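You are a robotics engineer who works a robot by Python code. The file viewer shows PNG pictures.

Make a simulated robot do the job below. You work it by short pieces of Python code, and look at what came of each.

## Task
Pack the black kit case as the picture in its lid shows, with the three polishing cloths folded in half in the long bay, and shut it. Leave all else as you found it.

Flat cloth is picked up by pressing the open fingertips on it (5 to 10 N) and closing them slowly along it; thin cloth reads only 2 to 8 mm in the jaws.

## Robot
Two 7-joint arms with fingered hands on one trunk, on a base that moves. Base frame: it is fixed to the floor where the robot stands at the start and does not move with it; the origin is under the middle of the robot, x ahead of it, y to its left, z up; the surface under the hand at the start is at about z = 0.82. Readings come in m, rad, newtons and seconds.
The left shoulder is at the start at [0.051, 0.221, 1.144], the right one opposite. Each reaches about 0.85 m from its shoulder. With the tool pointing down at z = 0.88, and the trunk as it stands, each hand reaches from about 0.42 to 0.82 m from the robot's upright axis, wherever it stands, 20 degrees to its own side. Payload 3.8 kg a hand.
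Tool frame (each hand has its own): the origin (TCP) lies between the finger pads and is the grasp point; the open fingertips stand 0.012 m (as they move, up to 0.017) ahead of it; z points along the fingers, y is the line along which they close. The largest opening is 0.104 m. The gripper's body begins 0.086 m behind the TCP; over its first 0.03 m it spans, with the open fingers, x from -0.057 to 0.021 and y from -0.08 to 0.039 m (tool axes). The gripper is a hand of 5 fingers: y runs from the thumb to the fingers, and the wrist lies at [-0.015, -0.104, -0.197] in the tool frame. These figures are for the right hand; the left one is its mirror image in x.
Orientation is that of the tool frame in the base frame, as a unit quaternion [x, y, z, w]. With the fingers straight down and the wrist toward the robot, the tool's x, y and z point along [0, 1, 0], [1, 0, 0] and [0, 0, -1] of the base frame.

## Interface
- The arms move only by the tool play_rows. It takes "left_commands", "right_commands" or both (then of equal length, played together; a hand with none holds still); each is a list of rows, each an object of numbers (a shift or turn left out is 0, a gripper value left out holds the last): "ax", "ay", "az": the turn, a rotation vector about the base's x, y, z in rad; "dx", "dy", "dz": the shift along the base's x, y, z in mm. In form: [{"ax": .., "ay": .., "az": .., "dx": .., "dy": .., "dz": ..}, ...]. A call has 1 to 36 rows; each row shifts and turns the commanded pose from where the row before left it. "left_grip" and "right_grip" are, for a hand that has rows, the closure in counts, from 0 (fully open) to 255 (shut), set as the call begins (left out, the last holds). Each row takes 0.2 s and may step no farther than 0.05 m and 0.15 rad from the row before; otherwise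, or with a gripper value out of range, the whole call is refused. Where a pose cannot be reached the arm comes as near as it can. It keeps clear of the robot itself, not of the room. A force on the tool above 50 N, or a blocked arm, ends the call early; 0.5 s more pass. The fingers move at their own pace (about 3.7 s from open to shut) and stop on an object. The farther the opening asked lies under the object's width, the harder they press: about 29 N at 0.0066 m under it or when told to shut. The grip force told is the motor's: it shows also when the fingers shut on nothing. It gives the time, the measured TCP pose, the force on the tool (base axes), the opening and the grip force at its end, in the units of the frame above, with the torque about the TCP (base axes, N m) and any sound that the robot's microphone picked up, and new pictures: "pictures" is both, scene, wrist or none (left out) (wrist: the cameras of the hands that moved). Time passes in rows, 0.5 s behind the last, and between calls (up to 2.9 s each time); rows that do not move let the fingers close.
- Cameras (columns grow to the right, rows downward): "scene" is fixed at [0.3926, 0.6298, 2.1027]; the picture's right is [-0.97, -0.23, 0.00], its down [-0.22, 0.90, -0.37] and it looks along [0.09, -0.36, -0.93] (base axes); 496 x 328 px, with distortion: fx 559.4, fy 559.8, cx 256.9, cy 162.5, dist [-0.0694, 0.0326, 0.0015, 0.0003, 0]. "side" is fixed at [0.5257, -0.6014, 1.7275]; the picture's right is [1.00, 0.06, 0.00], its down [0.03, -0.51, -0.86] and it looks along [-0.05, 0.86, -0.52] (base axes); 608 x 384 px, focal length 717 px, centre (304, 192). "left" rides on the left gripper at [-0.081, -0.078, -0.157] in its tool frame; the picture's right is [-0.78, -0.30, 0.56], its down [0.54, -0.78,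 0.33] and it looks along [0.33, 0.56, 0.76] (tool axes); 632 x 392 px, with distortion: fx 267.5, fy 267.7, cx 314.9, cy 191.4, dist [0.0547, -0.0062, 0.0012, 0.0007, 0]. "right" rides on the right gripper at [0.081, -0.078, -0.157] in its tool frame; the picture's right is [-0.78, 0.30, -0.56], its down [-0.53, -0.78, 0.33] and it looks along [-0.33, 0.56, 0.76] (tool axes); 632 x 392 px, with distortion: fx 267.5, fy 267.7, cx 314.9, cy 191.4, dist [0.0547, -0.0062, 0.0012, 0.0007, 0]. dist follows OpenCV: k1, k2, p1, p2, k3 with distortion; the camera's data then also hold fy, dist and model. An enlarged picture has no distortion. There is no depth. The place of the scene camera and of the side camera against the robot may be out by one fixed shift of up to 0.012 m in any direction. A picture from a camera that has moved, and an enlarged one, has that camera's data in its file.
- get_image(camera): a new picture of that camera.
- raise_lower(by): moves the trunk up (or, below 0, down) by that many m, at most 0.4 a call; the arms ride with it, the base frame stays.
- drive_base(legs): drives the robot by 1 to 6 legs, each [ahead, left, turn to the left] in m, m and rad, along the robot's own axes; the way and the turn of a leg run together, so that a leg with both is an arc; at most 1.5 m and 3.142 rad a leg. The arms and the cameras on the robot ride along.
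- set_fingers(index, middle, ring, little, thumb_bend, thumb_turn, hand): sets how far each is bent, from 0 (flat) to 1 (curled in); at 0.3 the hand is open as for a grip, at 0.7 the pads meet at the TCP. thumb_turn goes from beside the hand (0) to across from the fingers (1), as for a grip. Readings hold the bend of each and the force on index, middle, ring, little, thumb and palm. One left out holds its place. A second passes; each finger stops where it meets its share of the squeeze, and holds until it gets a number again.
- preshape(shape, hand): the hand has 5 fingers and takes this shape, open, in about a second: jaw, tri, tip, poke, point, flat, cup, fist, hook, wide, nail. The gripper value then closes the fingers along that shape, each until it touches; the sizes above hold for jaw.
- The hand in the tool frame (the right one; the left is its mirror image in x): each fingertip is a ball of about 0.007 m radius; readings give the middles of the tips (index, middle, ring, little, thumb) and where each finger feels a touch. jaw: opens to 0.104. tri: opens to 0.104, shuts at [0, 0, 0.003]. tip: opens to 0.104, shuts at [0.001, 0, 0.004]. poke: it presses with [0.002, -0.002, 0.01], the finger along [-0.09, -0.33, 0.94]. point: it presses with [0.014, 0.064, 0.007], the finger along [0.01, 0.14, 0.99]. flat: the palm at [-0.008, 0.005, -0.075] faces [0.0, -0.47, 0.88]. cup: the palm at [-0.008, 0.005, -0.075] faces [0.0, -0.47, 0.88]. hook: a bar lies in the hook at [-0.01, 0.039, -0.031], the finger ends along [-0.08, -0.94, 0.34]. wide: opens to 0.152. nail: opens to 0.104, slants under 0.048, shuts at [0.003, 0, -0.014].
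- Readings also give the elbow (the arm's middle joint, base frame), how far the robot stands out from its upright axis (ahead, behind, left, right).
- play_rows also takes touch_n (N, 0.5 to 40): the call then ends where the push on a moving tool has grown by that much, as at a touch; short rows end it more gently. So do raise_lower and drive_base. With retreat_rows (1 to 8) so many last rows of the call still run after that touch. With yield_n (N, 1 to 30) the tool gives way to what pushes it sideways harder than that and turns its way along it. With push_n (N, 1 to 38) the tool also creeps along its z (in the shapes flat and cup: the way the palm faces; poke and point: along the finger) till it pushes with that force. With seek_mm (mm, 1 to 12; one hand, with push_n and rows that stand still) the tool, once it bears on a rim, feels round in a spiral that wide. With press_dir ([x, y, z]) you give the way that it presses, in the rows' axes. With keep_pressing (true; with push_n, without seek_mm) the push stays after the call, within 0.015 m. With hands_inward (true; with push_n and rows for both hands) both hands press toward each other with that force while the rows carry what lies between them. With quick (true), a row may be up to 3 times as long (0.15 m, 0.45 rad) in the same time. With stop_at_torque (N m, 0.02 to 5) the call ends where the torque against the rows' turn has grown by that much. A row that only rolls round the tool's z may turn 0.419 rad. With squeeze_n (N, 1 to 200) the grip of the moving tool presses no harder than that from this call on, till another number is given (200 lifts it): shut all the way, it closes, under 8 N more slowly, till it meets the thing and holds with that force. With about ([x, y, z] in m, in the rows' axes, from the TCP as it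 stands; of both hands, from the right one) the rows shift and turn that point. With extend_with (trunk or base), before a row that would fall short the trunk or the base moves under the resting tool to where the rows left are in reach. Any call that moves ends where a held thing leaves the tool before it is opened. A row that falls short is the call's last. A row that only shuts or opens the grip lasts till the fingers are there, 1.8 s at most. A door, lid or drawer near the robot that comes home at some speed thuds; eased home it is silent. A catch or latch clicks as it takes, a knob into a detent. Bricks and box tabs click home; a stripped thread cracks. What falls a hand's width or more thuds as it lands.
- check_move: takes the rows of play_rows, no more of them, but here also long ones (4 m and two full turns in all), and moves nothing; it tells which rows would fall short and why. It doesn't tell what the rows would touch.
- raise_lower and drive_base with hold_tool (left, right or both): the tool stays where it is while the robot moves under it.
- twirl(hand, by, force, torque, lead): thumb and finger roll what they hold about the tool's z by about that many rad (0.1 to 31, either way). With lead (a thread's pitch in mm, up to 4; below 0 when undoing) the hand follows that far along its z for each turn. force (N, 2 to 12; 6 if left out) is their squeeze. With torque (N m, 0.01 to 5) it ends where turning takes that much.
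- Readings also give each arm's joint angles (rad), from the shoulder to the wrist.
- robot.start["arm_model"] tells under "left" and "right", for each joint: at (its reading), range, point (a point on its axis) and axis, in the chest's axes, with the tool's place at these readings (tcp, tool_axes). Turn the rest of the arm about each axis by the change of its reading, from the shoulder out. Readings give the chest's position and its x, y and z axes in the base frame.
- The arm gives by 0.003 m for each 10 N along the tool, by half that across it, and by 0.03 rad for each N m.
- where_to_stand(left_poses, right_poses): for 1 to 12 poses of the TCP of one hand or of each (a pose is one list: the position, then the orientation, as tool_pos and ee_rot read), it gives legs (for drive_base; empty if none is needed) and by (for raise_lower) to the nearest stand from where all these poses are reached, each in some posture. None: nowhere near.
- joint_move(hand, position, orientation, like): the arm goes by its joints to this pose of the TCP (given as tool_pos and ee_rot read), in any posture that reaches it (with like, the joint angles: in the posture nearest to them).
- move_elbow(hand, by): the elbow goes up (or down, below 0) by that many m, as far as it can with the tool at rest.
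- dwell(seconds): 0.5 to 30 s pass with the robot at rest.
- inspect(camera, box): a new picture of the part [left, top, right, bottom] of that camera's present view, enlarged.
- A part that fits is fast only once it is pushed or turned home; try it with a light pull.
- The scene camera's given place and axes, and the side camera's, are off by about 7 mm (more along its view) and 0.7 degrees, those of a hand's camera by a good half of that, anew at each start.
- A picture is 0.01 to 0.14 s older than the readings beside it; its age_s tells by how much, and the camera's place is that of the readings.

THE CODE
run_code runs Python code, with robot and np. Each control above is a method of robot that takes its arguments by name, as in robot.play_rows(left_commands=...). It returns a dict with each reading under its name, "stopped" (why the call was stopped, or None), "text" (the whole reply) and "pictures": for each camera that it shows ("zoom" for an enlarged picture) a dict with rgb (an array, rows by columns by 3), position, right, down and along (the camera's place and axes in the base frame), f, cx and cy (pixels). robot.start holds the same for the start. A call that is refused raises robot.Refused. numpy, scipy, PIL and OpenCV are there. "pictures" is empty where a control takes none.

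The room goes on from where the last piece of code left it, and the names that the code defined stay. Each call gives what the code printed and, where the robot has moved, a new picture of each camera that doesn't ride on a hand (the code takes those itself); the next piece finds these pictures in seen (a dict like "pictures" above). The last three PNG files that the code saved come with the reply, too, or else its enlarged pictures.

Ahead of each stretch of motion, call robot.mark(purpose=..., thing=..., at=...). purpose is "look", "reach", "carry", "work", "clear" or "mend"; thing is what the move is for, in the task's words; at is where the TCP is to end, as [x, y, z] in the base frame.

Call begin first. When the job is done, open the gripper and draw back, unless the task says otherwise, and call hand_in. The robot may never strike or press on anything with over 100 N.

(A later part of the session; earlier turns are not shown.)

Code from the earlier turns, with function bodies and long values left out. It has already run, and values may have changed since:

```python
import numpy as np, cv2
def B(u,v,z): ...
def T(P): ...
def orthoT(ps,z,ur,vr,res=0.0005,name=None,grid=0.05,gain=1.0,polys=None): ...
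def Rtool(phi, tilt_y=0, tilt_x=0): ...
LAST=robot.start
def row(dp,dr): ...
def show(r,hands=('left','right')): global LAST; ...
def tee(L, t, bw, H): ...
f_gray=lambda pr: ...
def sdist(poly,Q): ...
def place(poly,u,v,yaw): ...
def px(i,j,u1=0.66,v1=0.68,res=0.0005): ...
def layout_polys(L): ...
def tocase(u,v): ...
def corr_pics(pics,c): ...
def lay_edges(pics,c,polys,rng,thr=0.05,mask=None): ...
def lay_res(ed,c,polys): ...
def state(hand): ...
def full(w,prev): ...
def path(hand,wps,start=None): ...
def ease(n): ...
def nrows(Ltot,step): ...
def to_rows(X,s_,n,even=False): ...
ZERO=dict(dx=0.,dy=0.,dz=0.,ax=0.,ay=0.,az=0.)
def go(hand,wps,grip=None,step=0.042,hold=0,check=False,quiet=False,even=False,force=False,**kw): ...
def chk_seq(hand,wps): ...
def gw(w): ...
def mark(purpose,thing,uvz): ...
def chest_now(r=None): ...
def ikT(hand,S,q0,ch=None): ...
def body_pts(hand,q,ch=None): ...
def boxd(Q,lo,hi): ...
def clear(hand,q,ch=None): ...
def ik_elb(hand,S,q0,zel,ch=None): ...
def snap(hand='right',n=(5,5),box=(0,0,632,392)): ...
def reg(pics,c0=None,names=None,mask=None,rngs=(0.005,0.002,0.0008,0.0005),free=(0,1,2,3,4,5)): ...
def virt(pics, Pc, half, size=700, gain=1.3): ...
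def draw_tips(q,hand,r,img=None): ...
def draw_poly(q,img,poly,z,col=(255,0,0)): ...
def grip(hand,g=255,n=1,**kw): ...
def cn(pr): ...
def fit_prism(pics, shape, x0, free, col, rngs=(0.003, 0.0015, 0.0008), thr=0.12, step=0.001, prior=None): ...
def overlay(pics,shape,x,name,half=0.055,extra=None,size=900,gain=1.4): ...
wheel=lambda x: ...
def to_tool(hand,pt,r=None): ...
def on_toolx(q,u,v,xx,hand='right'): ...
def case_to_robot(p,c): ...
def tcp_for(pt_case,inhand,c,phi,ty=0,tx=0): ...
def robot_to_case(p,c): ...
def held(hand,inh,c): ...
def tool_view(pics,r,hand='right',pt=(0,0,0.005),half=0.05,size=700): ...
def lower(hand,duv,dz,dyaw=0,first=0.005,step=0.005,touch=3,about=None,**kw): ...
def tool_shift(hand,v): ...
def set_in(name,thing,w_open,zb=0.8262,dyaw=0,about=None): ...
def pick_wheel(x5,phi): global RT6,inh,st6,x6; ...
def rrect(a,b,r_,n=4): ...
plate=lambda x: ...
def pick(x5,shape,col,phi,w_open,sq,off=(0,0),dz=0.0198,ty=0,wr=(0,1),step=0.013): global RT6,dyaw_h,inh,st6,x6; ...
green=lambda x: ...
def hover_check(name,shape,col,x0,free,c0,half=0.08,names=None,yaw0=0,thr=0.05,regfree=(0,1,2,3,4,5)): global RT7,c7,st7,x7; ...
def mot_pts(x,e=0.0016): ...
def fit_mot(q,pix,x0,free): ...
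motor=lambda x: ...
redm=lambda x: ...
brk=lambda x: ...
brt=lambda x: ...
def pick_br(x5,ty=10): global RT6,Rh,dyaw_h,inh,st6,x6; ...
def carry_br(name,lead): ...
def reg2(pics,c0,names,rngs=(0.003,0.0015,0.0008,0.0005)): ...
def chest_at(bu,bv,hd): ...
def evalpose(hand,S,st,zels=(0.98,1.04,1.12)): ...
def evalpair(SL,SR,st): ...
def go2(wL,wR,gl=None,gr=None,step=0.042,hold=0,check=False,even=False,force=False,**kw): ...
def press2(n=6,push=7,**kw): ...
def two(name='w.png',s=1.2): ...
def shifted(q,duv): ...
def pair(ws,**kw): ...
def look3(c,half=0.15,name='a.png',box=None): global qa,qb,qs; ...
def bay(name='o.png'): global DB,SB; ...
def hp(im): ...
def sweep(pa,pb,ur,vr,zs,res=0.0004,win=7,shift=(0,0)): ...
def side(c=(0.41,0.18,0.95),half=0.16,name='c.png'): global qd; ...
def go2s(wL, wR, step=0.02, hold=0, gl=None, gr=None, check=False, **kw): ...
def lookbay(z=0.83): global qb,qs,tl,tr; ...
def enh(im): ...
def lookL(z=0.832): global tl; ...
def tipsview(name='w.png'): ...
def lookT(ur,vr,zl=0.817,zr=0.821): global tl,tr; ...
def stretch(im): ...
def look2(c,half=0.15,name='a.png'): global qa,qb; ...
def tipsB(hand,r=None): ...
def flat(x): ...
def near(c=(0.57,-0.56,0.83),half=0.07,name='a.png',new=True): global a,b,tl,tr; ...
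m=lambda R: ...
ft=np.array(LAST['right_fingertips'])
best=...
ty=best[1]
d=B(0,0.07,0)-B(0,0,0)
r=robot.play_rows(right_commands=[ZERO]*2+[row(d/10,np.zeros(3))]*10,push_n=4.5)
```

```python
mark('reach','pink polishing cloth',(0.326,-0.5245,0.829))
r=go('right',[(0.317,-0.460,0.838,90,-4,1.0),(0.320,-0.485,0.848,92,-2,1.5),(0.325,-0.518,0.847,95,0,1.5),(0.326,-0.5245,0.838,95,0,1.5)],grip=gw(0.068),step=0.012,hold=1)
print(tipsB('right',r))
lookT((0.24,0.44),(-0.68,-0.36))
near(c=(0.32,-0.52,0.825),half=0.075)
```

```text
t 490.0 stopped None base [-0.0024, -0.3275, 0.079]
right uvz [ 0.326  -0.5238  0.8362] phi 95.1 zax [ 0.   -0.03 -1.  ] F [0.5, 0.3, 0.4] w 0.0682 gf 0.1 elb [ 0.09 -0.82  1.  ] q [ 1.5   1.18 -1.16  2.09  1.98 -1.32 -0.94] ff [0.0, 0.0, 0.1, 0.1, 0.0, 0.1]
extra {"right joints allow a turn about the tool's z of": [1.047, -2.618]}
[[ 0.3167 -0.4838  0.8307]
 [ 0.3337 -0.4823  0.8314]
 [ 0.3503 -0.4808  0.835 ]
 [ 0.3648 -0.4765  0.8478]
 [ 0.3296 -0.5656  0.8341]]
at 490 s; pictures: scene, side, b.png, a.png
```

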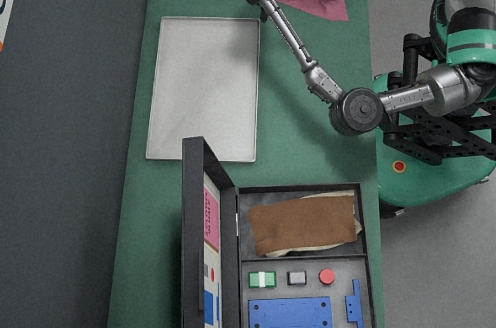

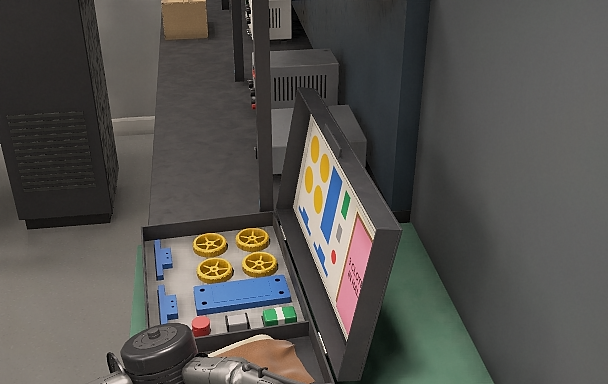

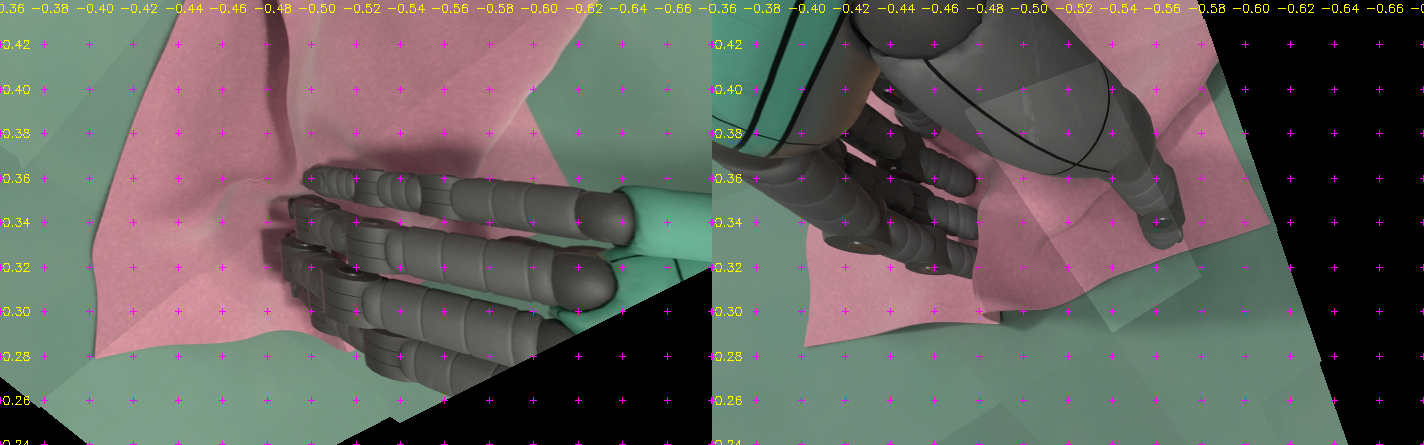

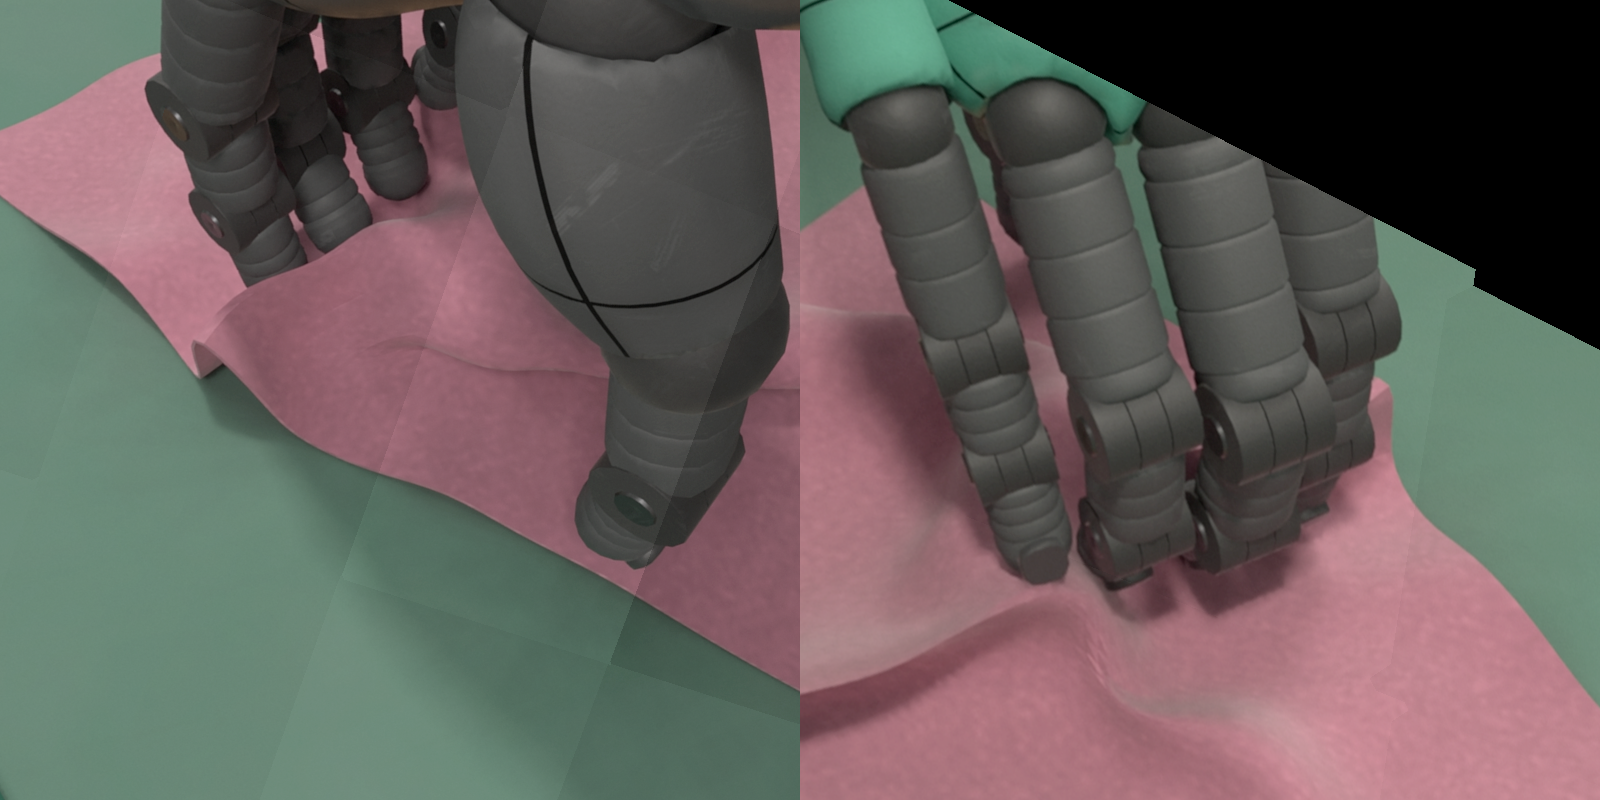

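```python
r=robot.play_rows(right_commands=[row(np.array([0,0,-0.003]),np.zeros(3))]*4,touch_n=3); show(r,('right',))
r=robot.play_rows(right_commands=[ZERO]*2,push_n=5.5); show(r,('right',))
r=robot.play_rows(right_commands=[ZERO]*9,right_grip=gw(0.026),push_n=5.5); show(r,('right',)); print(tipsB('right',r))
lookT((0.24,0.44),(-0.68,-0.36))
near(c=(0.32,-0.52,0.825),half=0.06)
```

```text
t 491.3 stopped stopped in row 4 (right hand): the force on the tool changed by as much as was asked; the commanded pose now lies on the row's line, as far along as the tool got base [-0.0023, -0.3275, 0.079]
right uvz [ 0.3263 -0.5242  0.8314] phi 95.1 zax [ 0.   -0.03 -1.  ] F [0.5, -0.2, 1.3] w 0.0682 gf 0.0 elb [ 0.09 -0.82  0.99] q [ 1.49  1.18 -1.16  2.09  1.97 -1.31 -0.95] ff [0.0, 0.0, 0.0, 0.0, 0.0, 0.0]
extra {"right joints allow a turn about the tool's z of": [1.047, -2.618], 'stopped in row 4 (right hand)': "the force on the tool changed by as much as was asked; the commanded pose now lies on the row's line, as far along as the tool got"}
t 492.0 stopped None base [-0.0024, -0.3275, 0.079]
right uvz [ 0.3259 -0.5236  0.8306] phi 95.1 zax [ 0.01 -0.02 -1.  ] F [0.4, -0.1, 5.0] w 0.068 gf 0.0 elb [ 0.09 -0.82  0.99] q [ 1.48  1.18 -1.16  2.09  1.97 -1.31 -0.95] ff [0.0, 0.0, 0.0, 0.0, 0.1, 0.1]
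extra {'left_mean force': [0.18, -0.2, 0.13], 'right_mean force': [0.43, 0.12, 3.42], "right joints allow a turn about the tool's z of": [1.047, -2.618]}
t 496.4 stopped stopped in row 9 (right hand): the held thing left the tool; the commanded pose is now the measured one base [-0.0024, -0.3276, 0.079]
right uvz [ 0.3256 -0.5245  0.8302] phi 95.1 zax [ 0.   -0.03 -1.  ] F [1.2, -1.4, 2.5] w 0.0284 gf 0.0 elb [ 0.09 -0.82  0.99] q [ 1.48  1.18 -1.16  2.09  1.97 -1.31 -0.95] ff [0.0, 0.1, 0.0, 0.1, 0.0, 0.0]
extra {'left_mean force': [0.16, -0.17, 0.11], 'right_mean force': [-0.13, 0.61, 6.05], "right joints allow a turn about the tool's z of": [1.047, -2.618], 'stopped in row 9 (right hand)': 'the held thing left the tool; the commanded pose is now the measured one'}
[[ 0.3174 -0.5022  0.8265]
 [ 0.3351 -0.5036  0.8261]
 [ 0.352  -0.5021  0.8303]
 [ 0.3662 -0.498   0.8411]
 [ 0.3274 -0.5454  0.8275]]
at 496 s; pictures: scene, side, b.png, a.png
```

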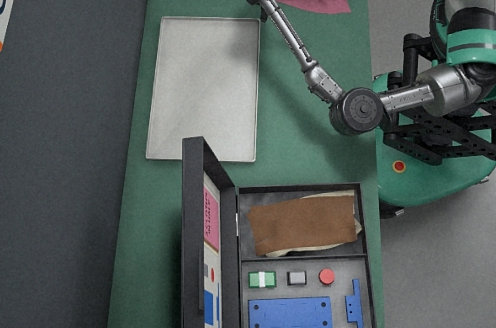

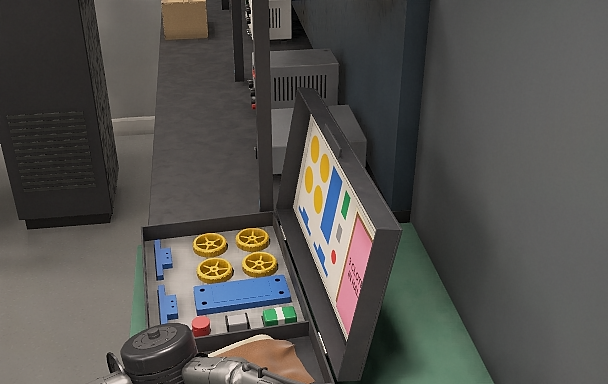

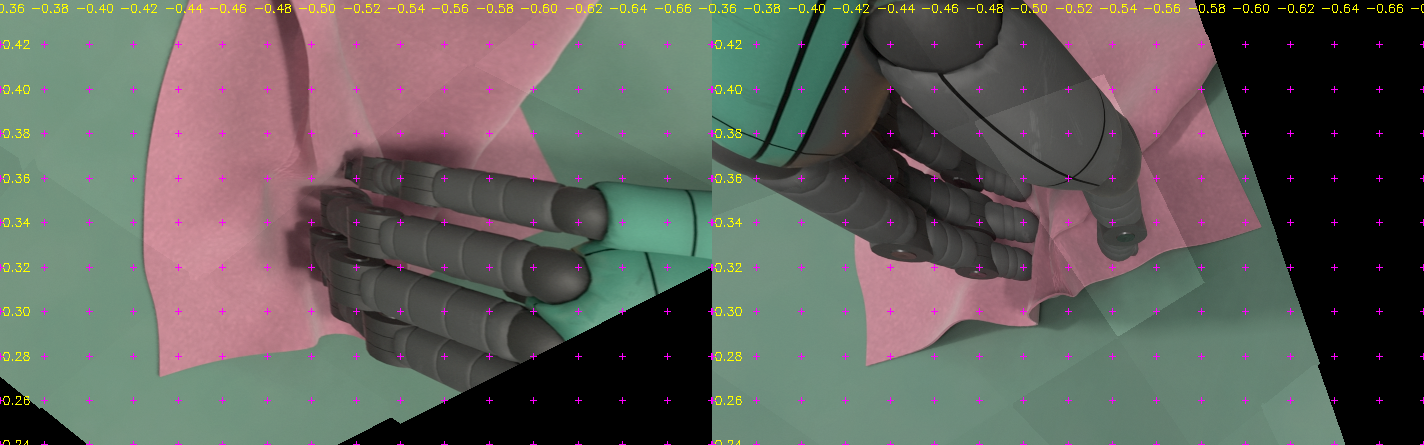

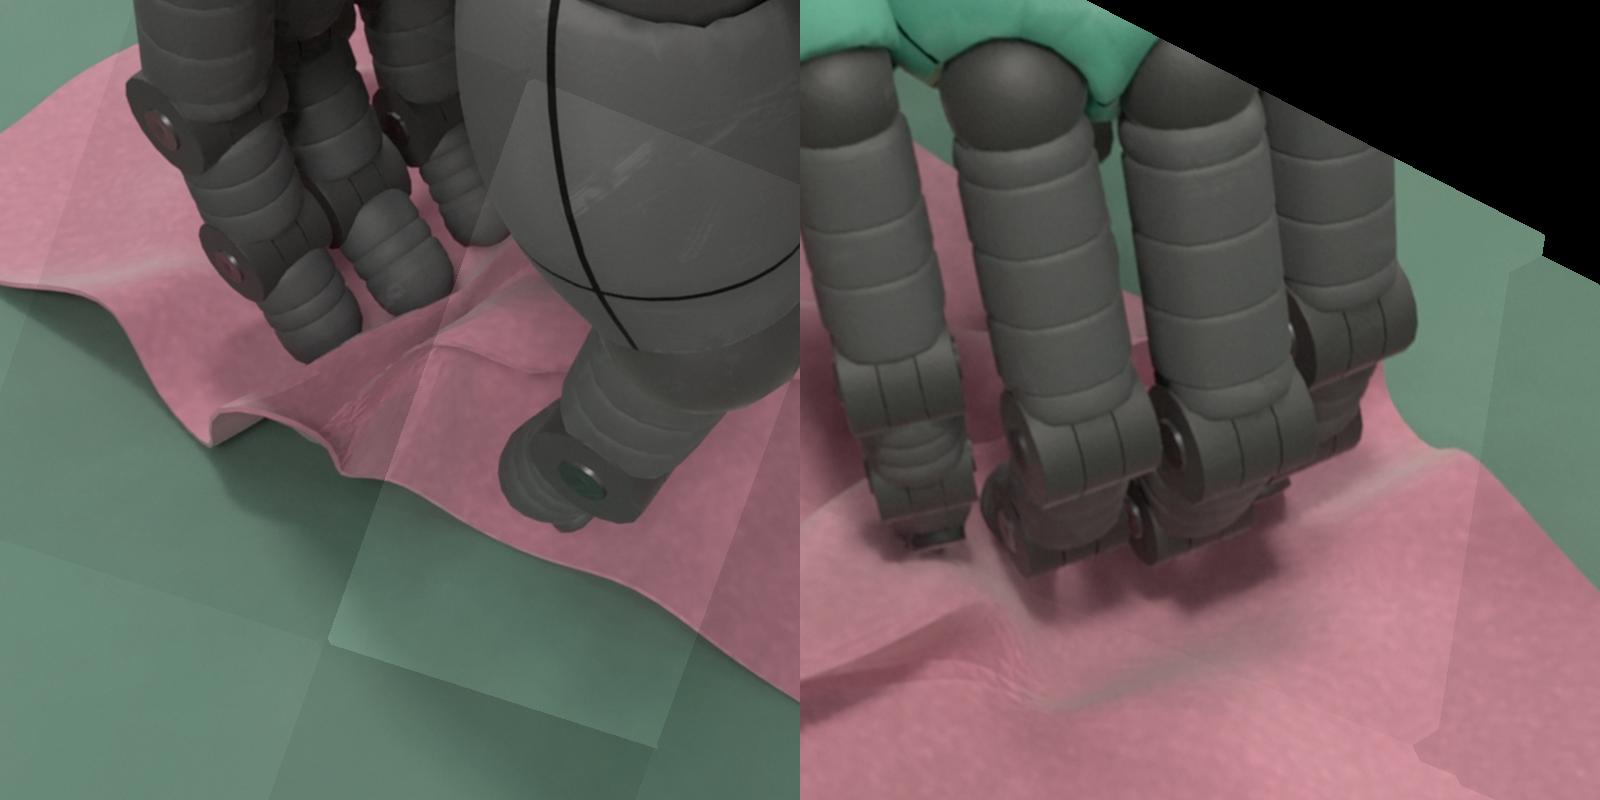

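```python
d=B(0,-0.004,0)-B(0,0,0)
r=robot.play_rows(right_commands=[ZERO]*2,push_n=6); show(r,('right',))
r=robot.play_rows(right_commands=[row(d/2,np.zeros(3))]*2+[ZERO]*6,right_grip=255,push_n=6,squeeze_n=14); show(r,('right',)); print(tipsB('right',r))
lookT((0.24,0.44),(-0.68,-0.36))
near(c=(0.32,-0.52,0.825),half=0.06)
```

```text
t 497.4 stopped None base [-0.0024, -0.3275, 0.079]
right uvz [ 0.3258 -0.5231  0.8313] phi 95.1 zax [ 0.   -0.02 -1.  ] F [1.6, 0.6, 7.2] w 0.0258 gf 0.0 elb [ 0.09 -0.82  0.99] q [ 1.48  1.18 -1.16  2.09  1.97 -1.31 -0.95] ff [0.1, 0.0, 0.0, 0.0, 0.1, 0.1]
extra {'left_mean force': [0.09, -0.22, 0.09], 'right_mean force': [1.84, 0.13, 5.43], "right joints allow a turn about the tool's z of": [1.047, -2.618]}
t 499.5 stopped None base [-0.0024, -0.3274, 0.079]
right uvz [ 0.326  -0.5265  0.8299] phi 95.2 zax [ 0.01 -0.03 -1.  ] F [-0.2, 1.9, 5.1] w 0.008 gf 14.1 elb [ 0.09 -0.82  0.99] q [ 1.48  1.18 -1.16  2.09  1.98 -1.31 -0.96] ff [0.0, 0.0, 0.1, 0.0, 0.0, 0.0]
extra {'left_mean force': [0.04, -0.27, 0.06], 'right_mean force': [0.02, 0.45, 5.25], "right joints allow a turn about the tool's z of": [1.047, -2.618]}
[[ 0.3186 -0.5092  0.8266]
 [ 0.3358 -0.5135  0.8267]
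 [ 0.3525 -0.5141  0.8294]
 [ 0.3673 -0.5094  0.8411]
 [ 0.3249 -0.5279  0.8278]]
at 499 s; pictures: scene, side, b.png, a.png
```

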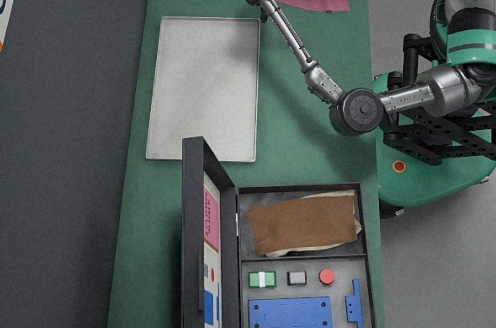

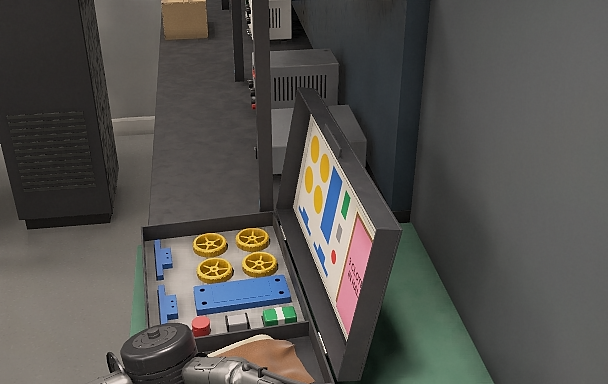

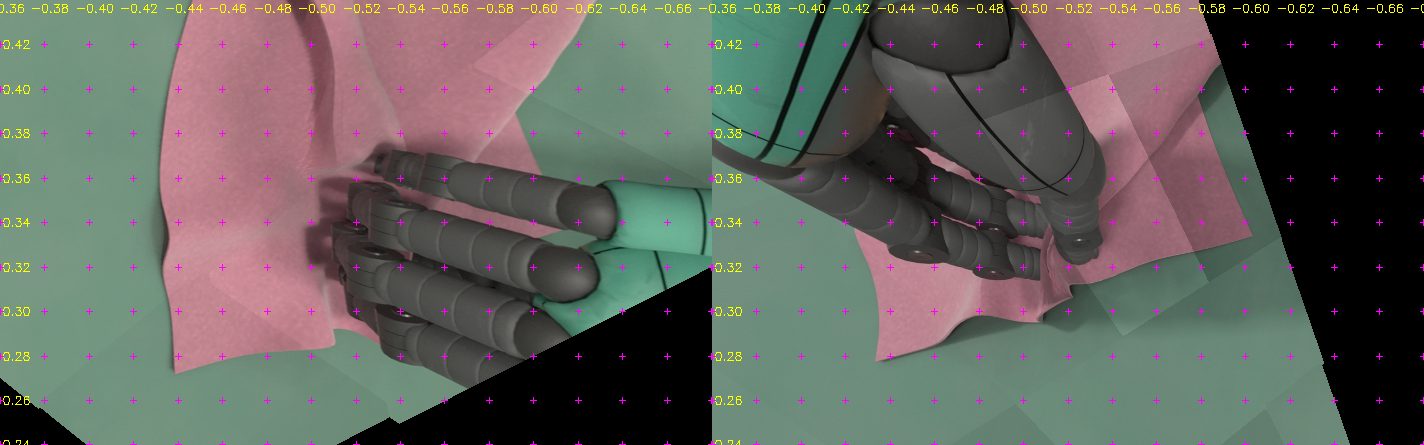

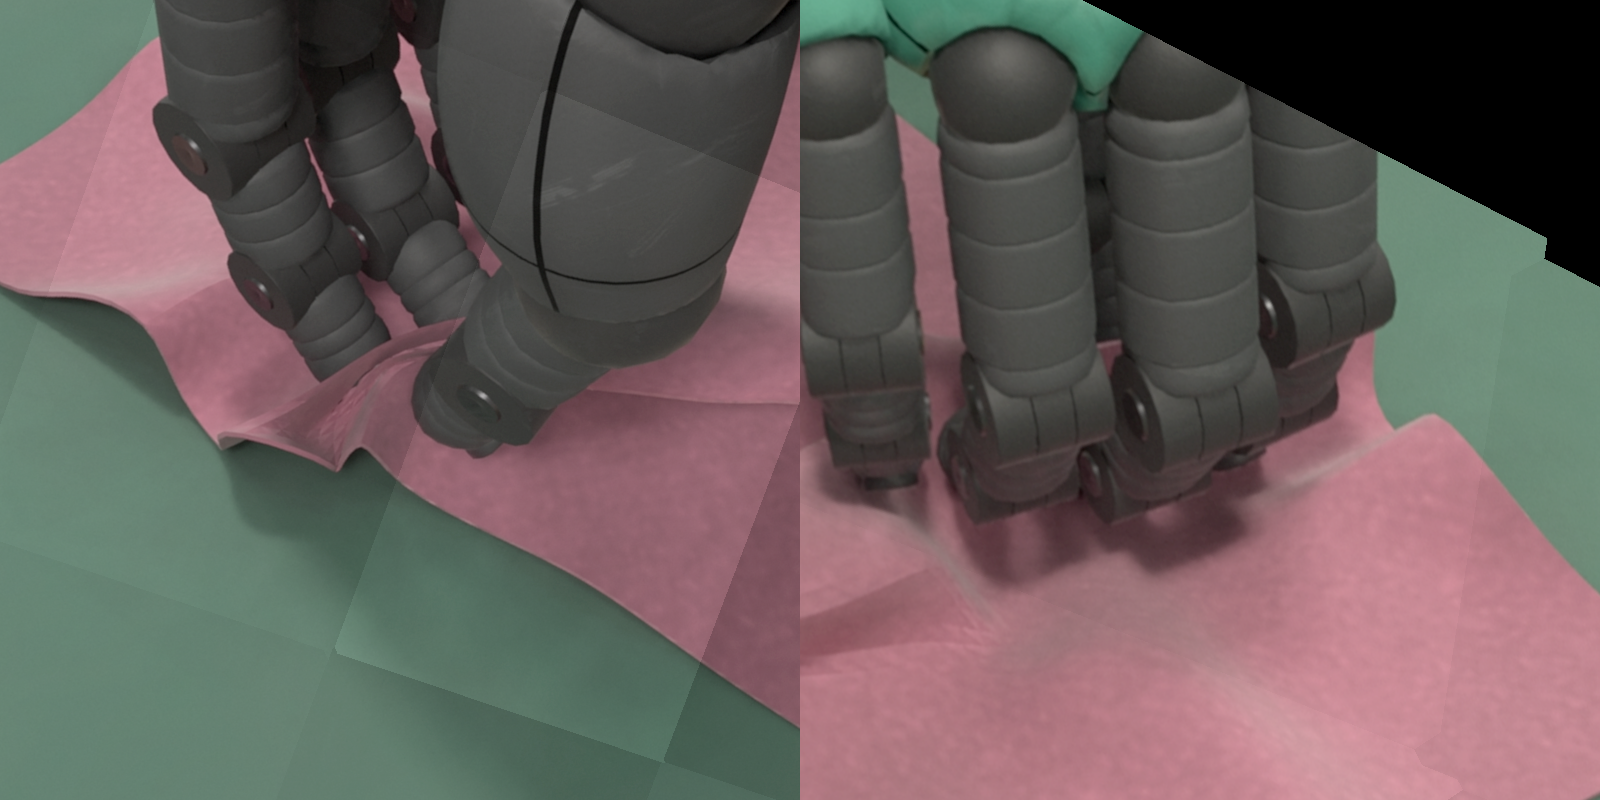

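```python
mark('reach','pink polishing cloth',(0.505,-0.50,0.90))
r=go2s([(0.517,-0.36,0.957,-90,0,0),(0.51,-0.44,0.935,-90,0,0),(0.505,-0.485,0.90,-90,0,0)],
       [(0.326,-0.526,0.836,95,0,1),(0.325,-0.524,0.848,93,0,0),(0.324,-0.522,0.858,91,0,0)],step=0.03)
lookT((0.24,0.60),(-0.68,-0.38))
near(c=(0.51,-0.52,0.825),half=0.11)
tipsview('w.png')
```

```text
rows 8 spacing 0.1895..0.3057
t 501.5 stopped None base [-0.0024, -0.3275, 0.079]
left uvz [ 0.5056 -0.4865  0.8994] phi -90.1 zax [ 0.  0. -1.] F [0.2, -0.4, 0.3] w 0.0588 gf 0.1 elb [ 0.34 -0.11  1.03] q [ 1.83  0.22 -1.33  1.19  1.76 -1.21 -0.51] ff [0.0, 0.0, 0.0, 0.0, 0.0, 0.0]
right uvz [ 0.3242 -0.5232  0.8554] phi 91.0 zax [-0. -0. -1.] F [0.2, 0.0, -0.1] w 0.0068 gf 14.7 elb [ 0.08 -0.82  1.  ] q [ 1.51  1.21 -1.12  2.11  2.01 -1.31 -0.87] ff [0.0, 0.0, 0.1, 0.0, 0.0, 0.0]
extra {"left joints allow a turn about the tool's z of": [0.698, -2.618], "right joints allow a turn about the tool's z of": [1.047, -2.618]}
at 501 s; pictures: scene, side, b.png, a.png, w.png
```

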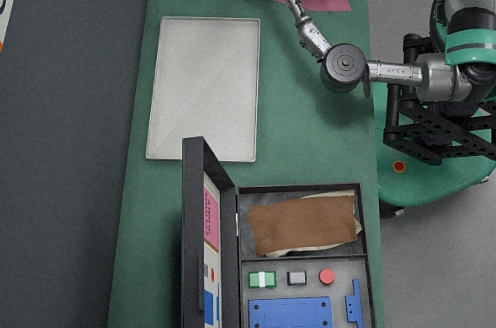

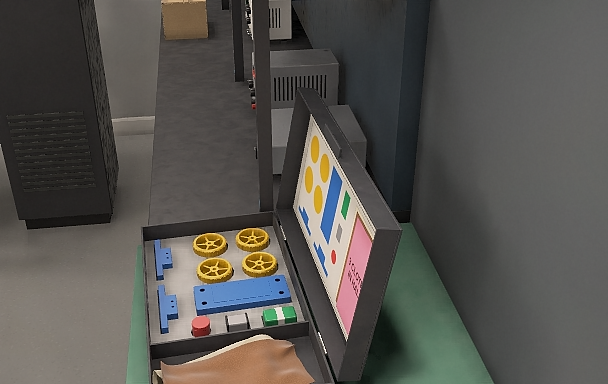

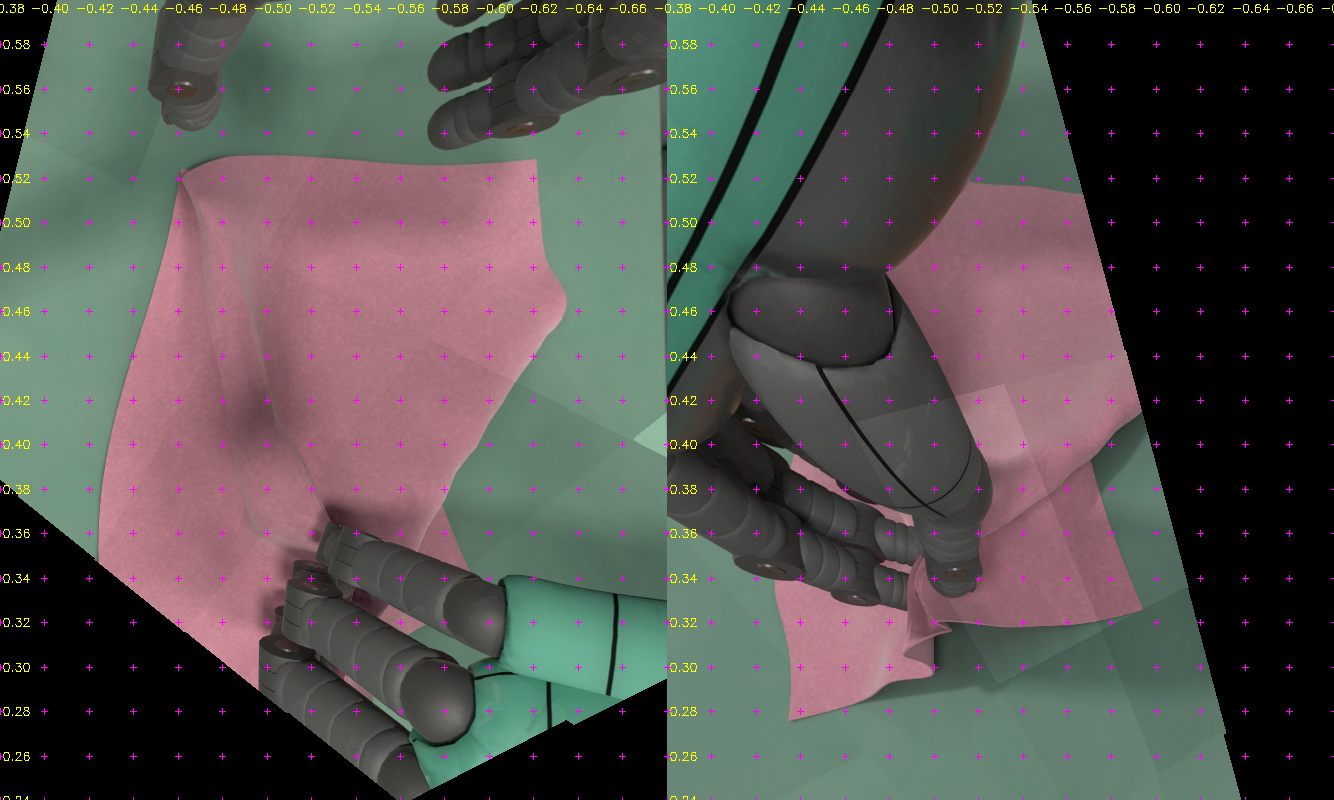

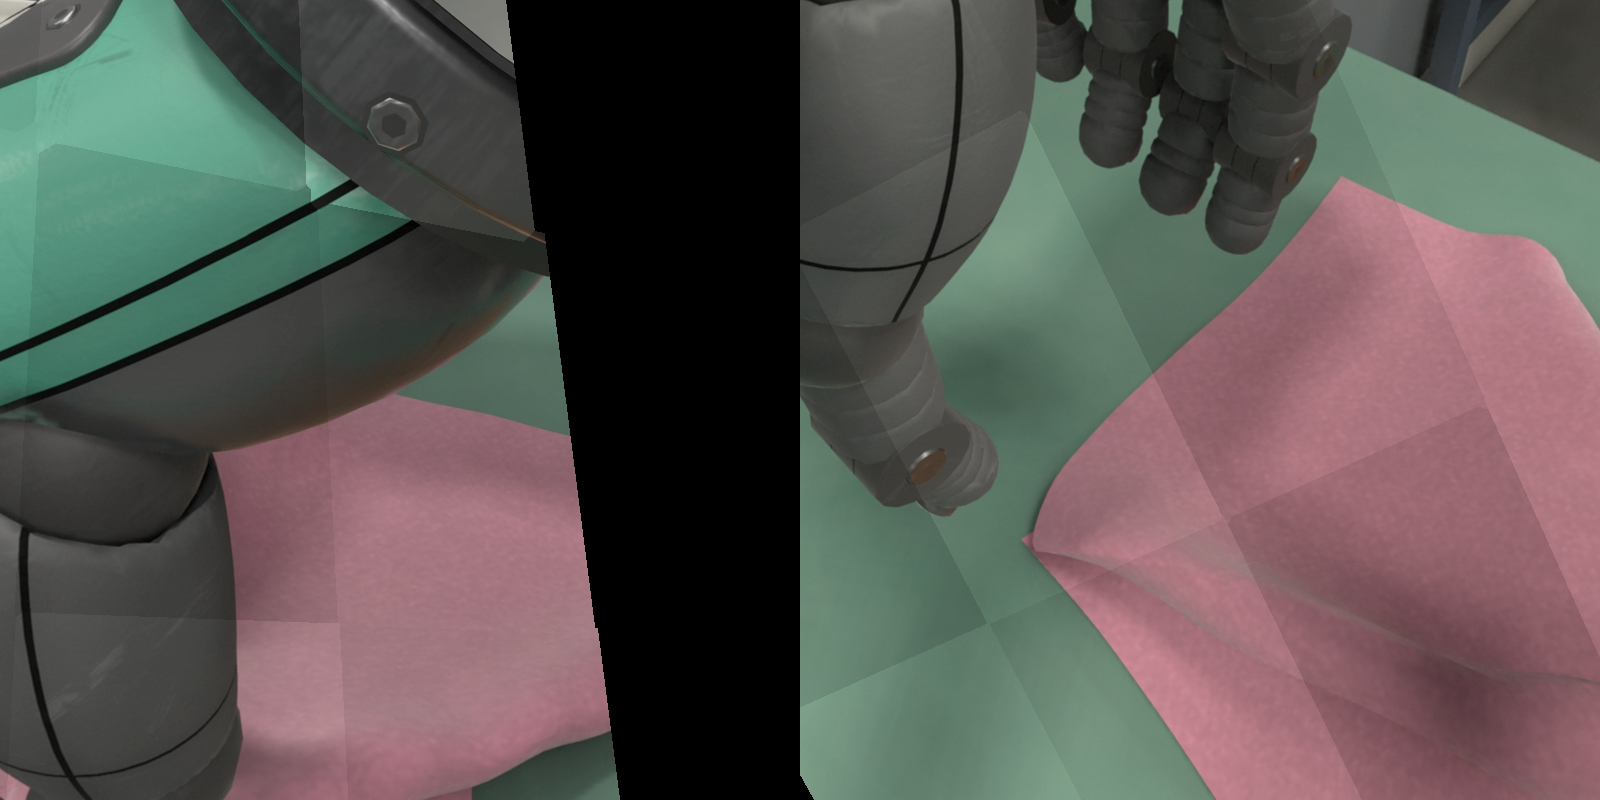

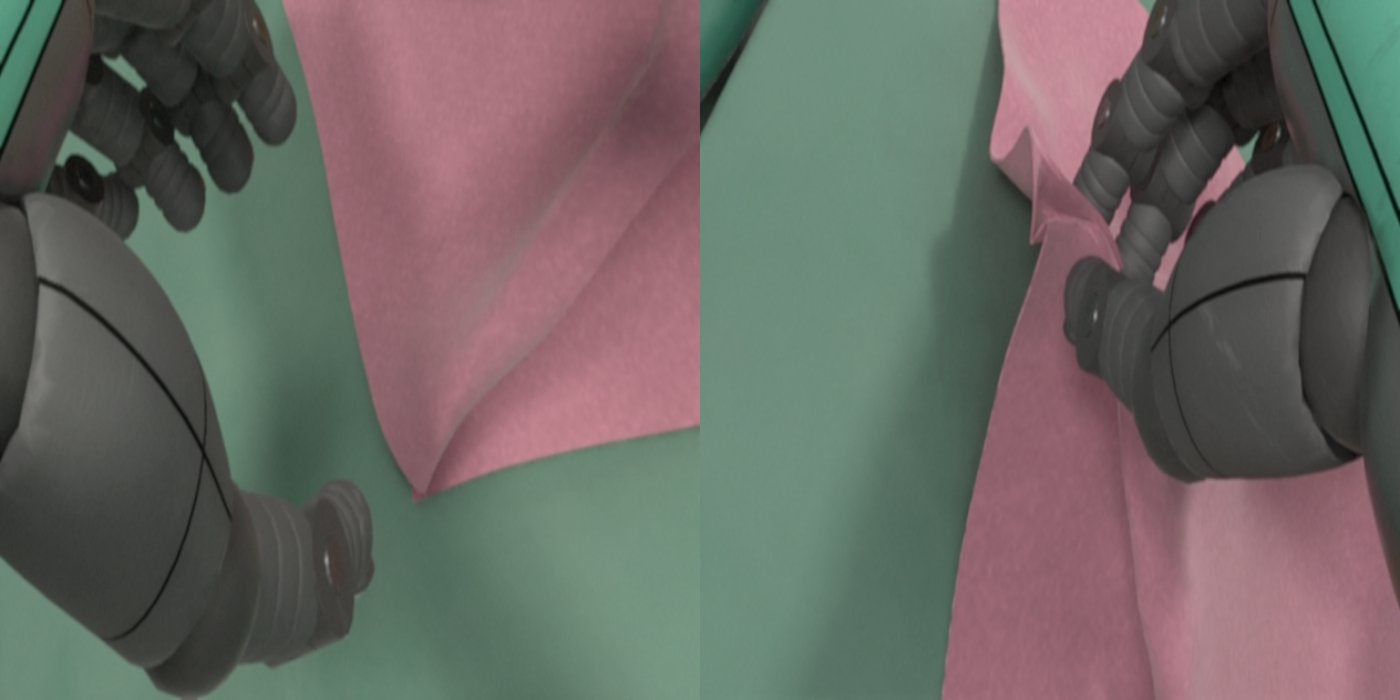

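```python
ftw=np.array([[-0.006,0.059,0.003],[0.011,0.059,0.004],[0.028,0.06,0],[0.043,0.057,-0.019],[0,-0.06,0.002]])
for tx in (4,-4):
    Rm=m(Rtool(-90,0,tx)); print(tx,[np.round(T(B(0.467,-0.518,0.83)+q),4).tolist() for q in ftw@Rm.T])
def chk(hand,wps,step=0.03):
    return go(hand,wps,step=step,check=True)
print(chk('left',[(0.485,-0.505,0.875,-90,0,-2),(0.467,-0.518,0.845,-90,0,-4),(0.467,-0.518,0.832,-90,0,-4),(0.467,-0.45,0.832,-90,0,-4)]))
orthoT(flat(snap('left')),0.819,(0.42,0.55),(-0.53,-0.41),res=0.00015,name='a.png',grid=0.01)
```

```text
4 [[0.461, -0.5766, 0.8229], [0.478, -0.5766, 0.8219], [0.495, -0.5779, 0.8258], [0.51, -0.5762, 0.845], [0.467, -0.458, 0.8322]]
-4 [[0.461, -0.5771, 0.8311], [0.478, -0.5771, 0.8301], [0.495, -0.5779, 0.8342], [0.51, -0.5735, 0.8529], [0.467, -0.4583, 0.8238]]
CHECK 7 every row is in reach
None
at 501 s; pictures: scene, side, a.png
```

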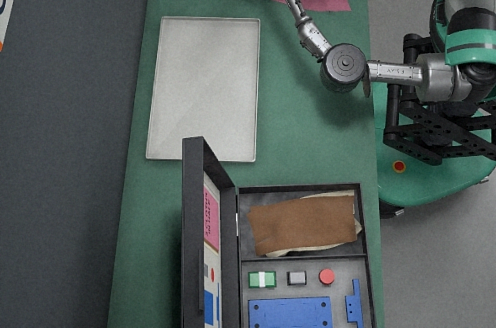

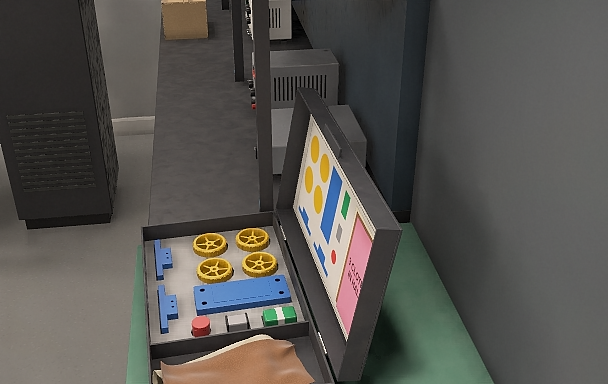

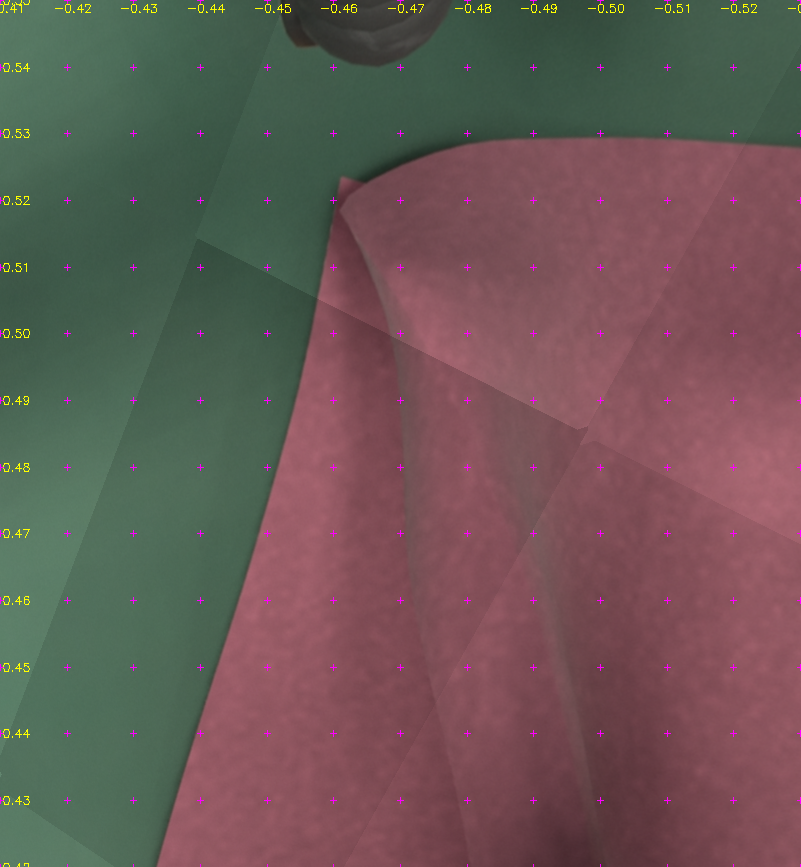

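```python
mark('work','pink polishing cloth',(0.472,-0.448,0.832))
r=go('left',[(0.49,-0.50,0.885,-90,0,-1),(0.475,-0.514,0.866,-90,0,-3),(0.472,-0.517,0.85,-90,0,-4),(0.472,-0.517,0.840,-90,0,-4)],grip=0,step=0.009)
print(tipsB('left',r))
near(c=(0.48,-0.48,0.825),half=0.08)
```

```text
t 504.1 stopped None base [-0.0024, -0.3275, 0.079]
left uvz [ 0.4722 -0.5163  0.8403] phi -90.0 zax [-0.   -0.07 -1.  ] F [-0.1, -0.3, 0.1] w 0.1036 gf 0.1 elb [ 0.34 -0.11  1.  ] q [ 1.72  0.24 -1.39  1.33  1.69 -1.02 -0.44] ff [0.1, 0.0, 0.0, 0.0, 0.0, 0.0]
extra {"left joints allow a turn about the tool's z of": [0.873, -1.92]}
[[ 0.4658 -0.5739  0.8415]
 [ 0.4833 -0.5747  0.8401]
 [ 0.4999 -0.5745  0.8446]
 [ 0.5153 -0.5689  0.861 ]
 [ 0.4723 -0.4566  0.8341]]
at 504 s; pictures: scene, side, a.png
```

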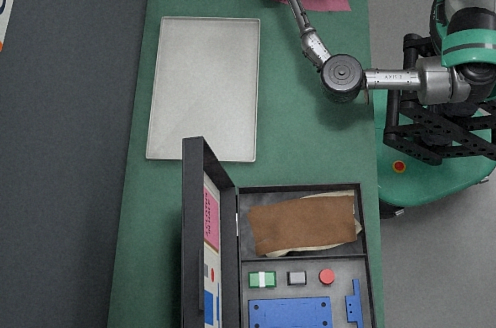

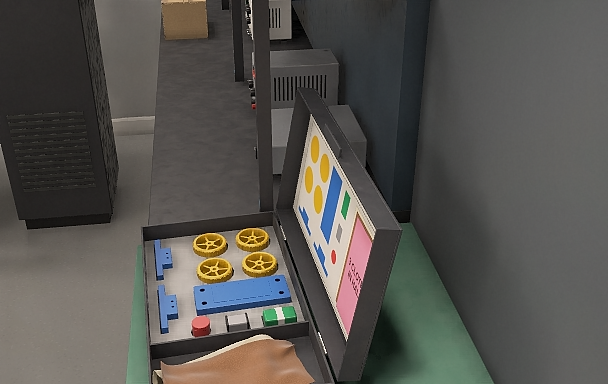

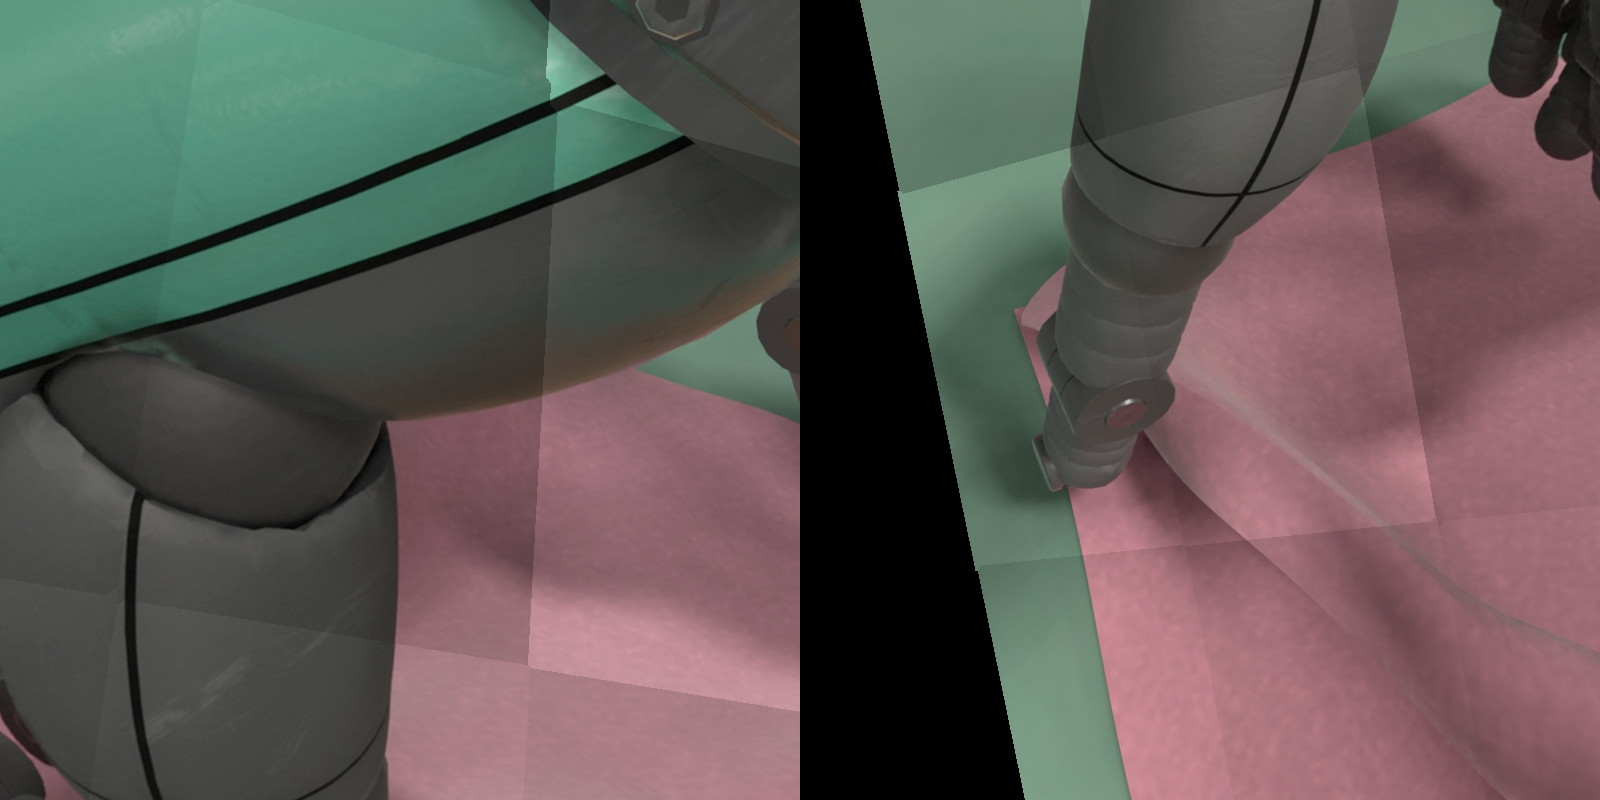

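```python
d=B(0,-0.0035,-0.004)-B(0,0,0)
r=robot.play_rows(left_commands=[row(d,np.zeros(3))]+[row(np.array([0,0,-0.003]),np.zeros(3))]*4,touch_n=3); show(r,('left',))
d=B(-0.004,0.072,0)-B(0,0,0)
r=robot.play_rows(left_commands=[ZERO]*2+[row(d/10,np.zeros(3))]*10,push_n=4.5); show(r); print(tipsB('left',r))
lookT((0.24,0.60),(-0.68,-0.34))
```

```text
t 505.9 stopped stopped in row 5 (left hand): the force on the tool changed by as much as was asked; the commanded pose now lies on the row's line, as far along as the tool got base [-0.0024, -0.3275, 0.079]
left uvz [ 0.4719 -0.5197  0.8284] phi -90.2 zax [-0.   -0.07 -1.  ] F [0.2, -0.1, 0.7] w 0.0972 gf 0.0 elb [ 0.34 -0.11  0.99] q [ 1.7   0.23 -1.4   1.32  1.68 -1.01 -0.45] ff [0.0, 0.0, 0.0, 0.1, 0.1, 0.1]
extra {"left joints allow a turn about the tool's z of": [0.873, -1.745], 'stopped in row 5 (left hand)': "the force on the tool changed by as much as was asked; the commanded pose now lies on the row's line, as far along as the tool got"}
t 508.8 stopped None base [-0.0024, -0.3275, 0.079]
left uvz [ 0.4664 -0.4484  0.8282] phi -90.2 zax [-0.01 -0.07 -1.  ] F [0.5, -2.9, 5.7] w 0.0924 gf 0.1 elb [ 0.33 -0.04  0.98] q [ 1.66  0.46 -1.35  1.54  1.69 -1.04 -0.46] ff [0.0, 0.0, 0.1, 0.0, 5.5, 0.0]
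right uvz [ 0.3231 -0.5236  0.8561] phi 91.0 zax [-0. -0. -1.] F [0.1, 0.2, 0.2] w 0.0068 gf 13.8 elb [ 0.08 -0.82  1.  ] q [ 1.5   1.21 -1.12  2.11  2.01 -1.31 -0.87] ff [0.0, 0.0, 0.0, 0.0, 0.0, 0.0]
extra {'left_touch': [None, None, None, None, [-0.0046, -0.0582, 0.0097]], "left joints allow a turn about the tool's z of": [1.571, -3.491]}
[[ 0.4599 -0.506   0.8291]
 [ 0.4774 -0.5069  0.8277]
 [ 0.494  -0.5067  0.8322]
 [ 0.5089 -0.502   0.8499]
 [ 0.4643 -0.3962  0.8225]]
at 510 s; pictures: scene, side, b.png
```

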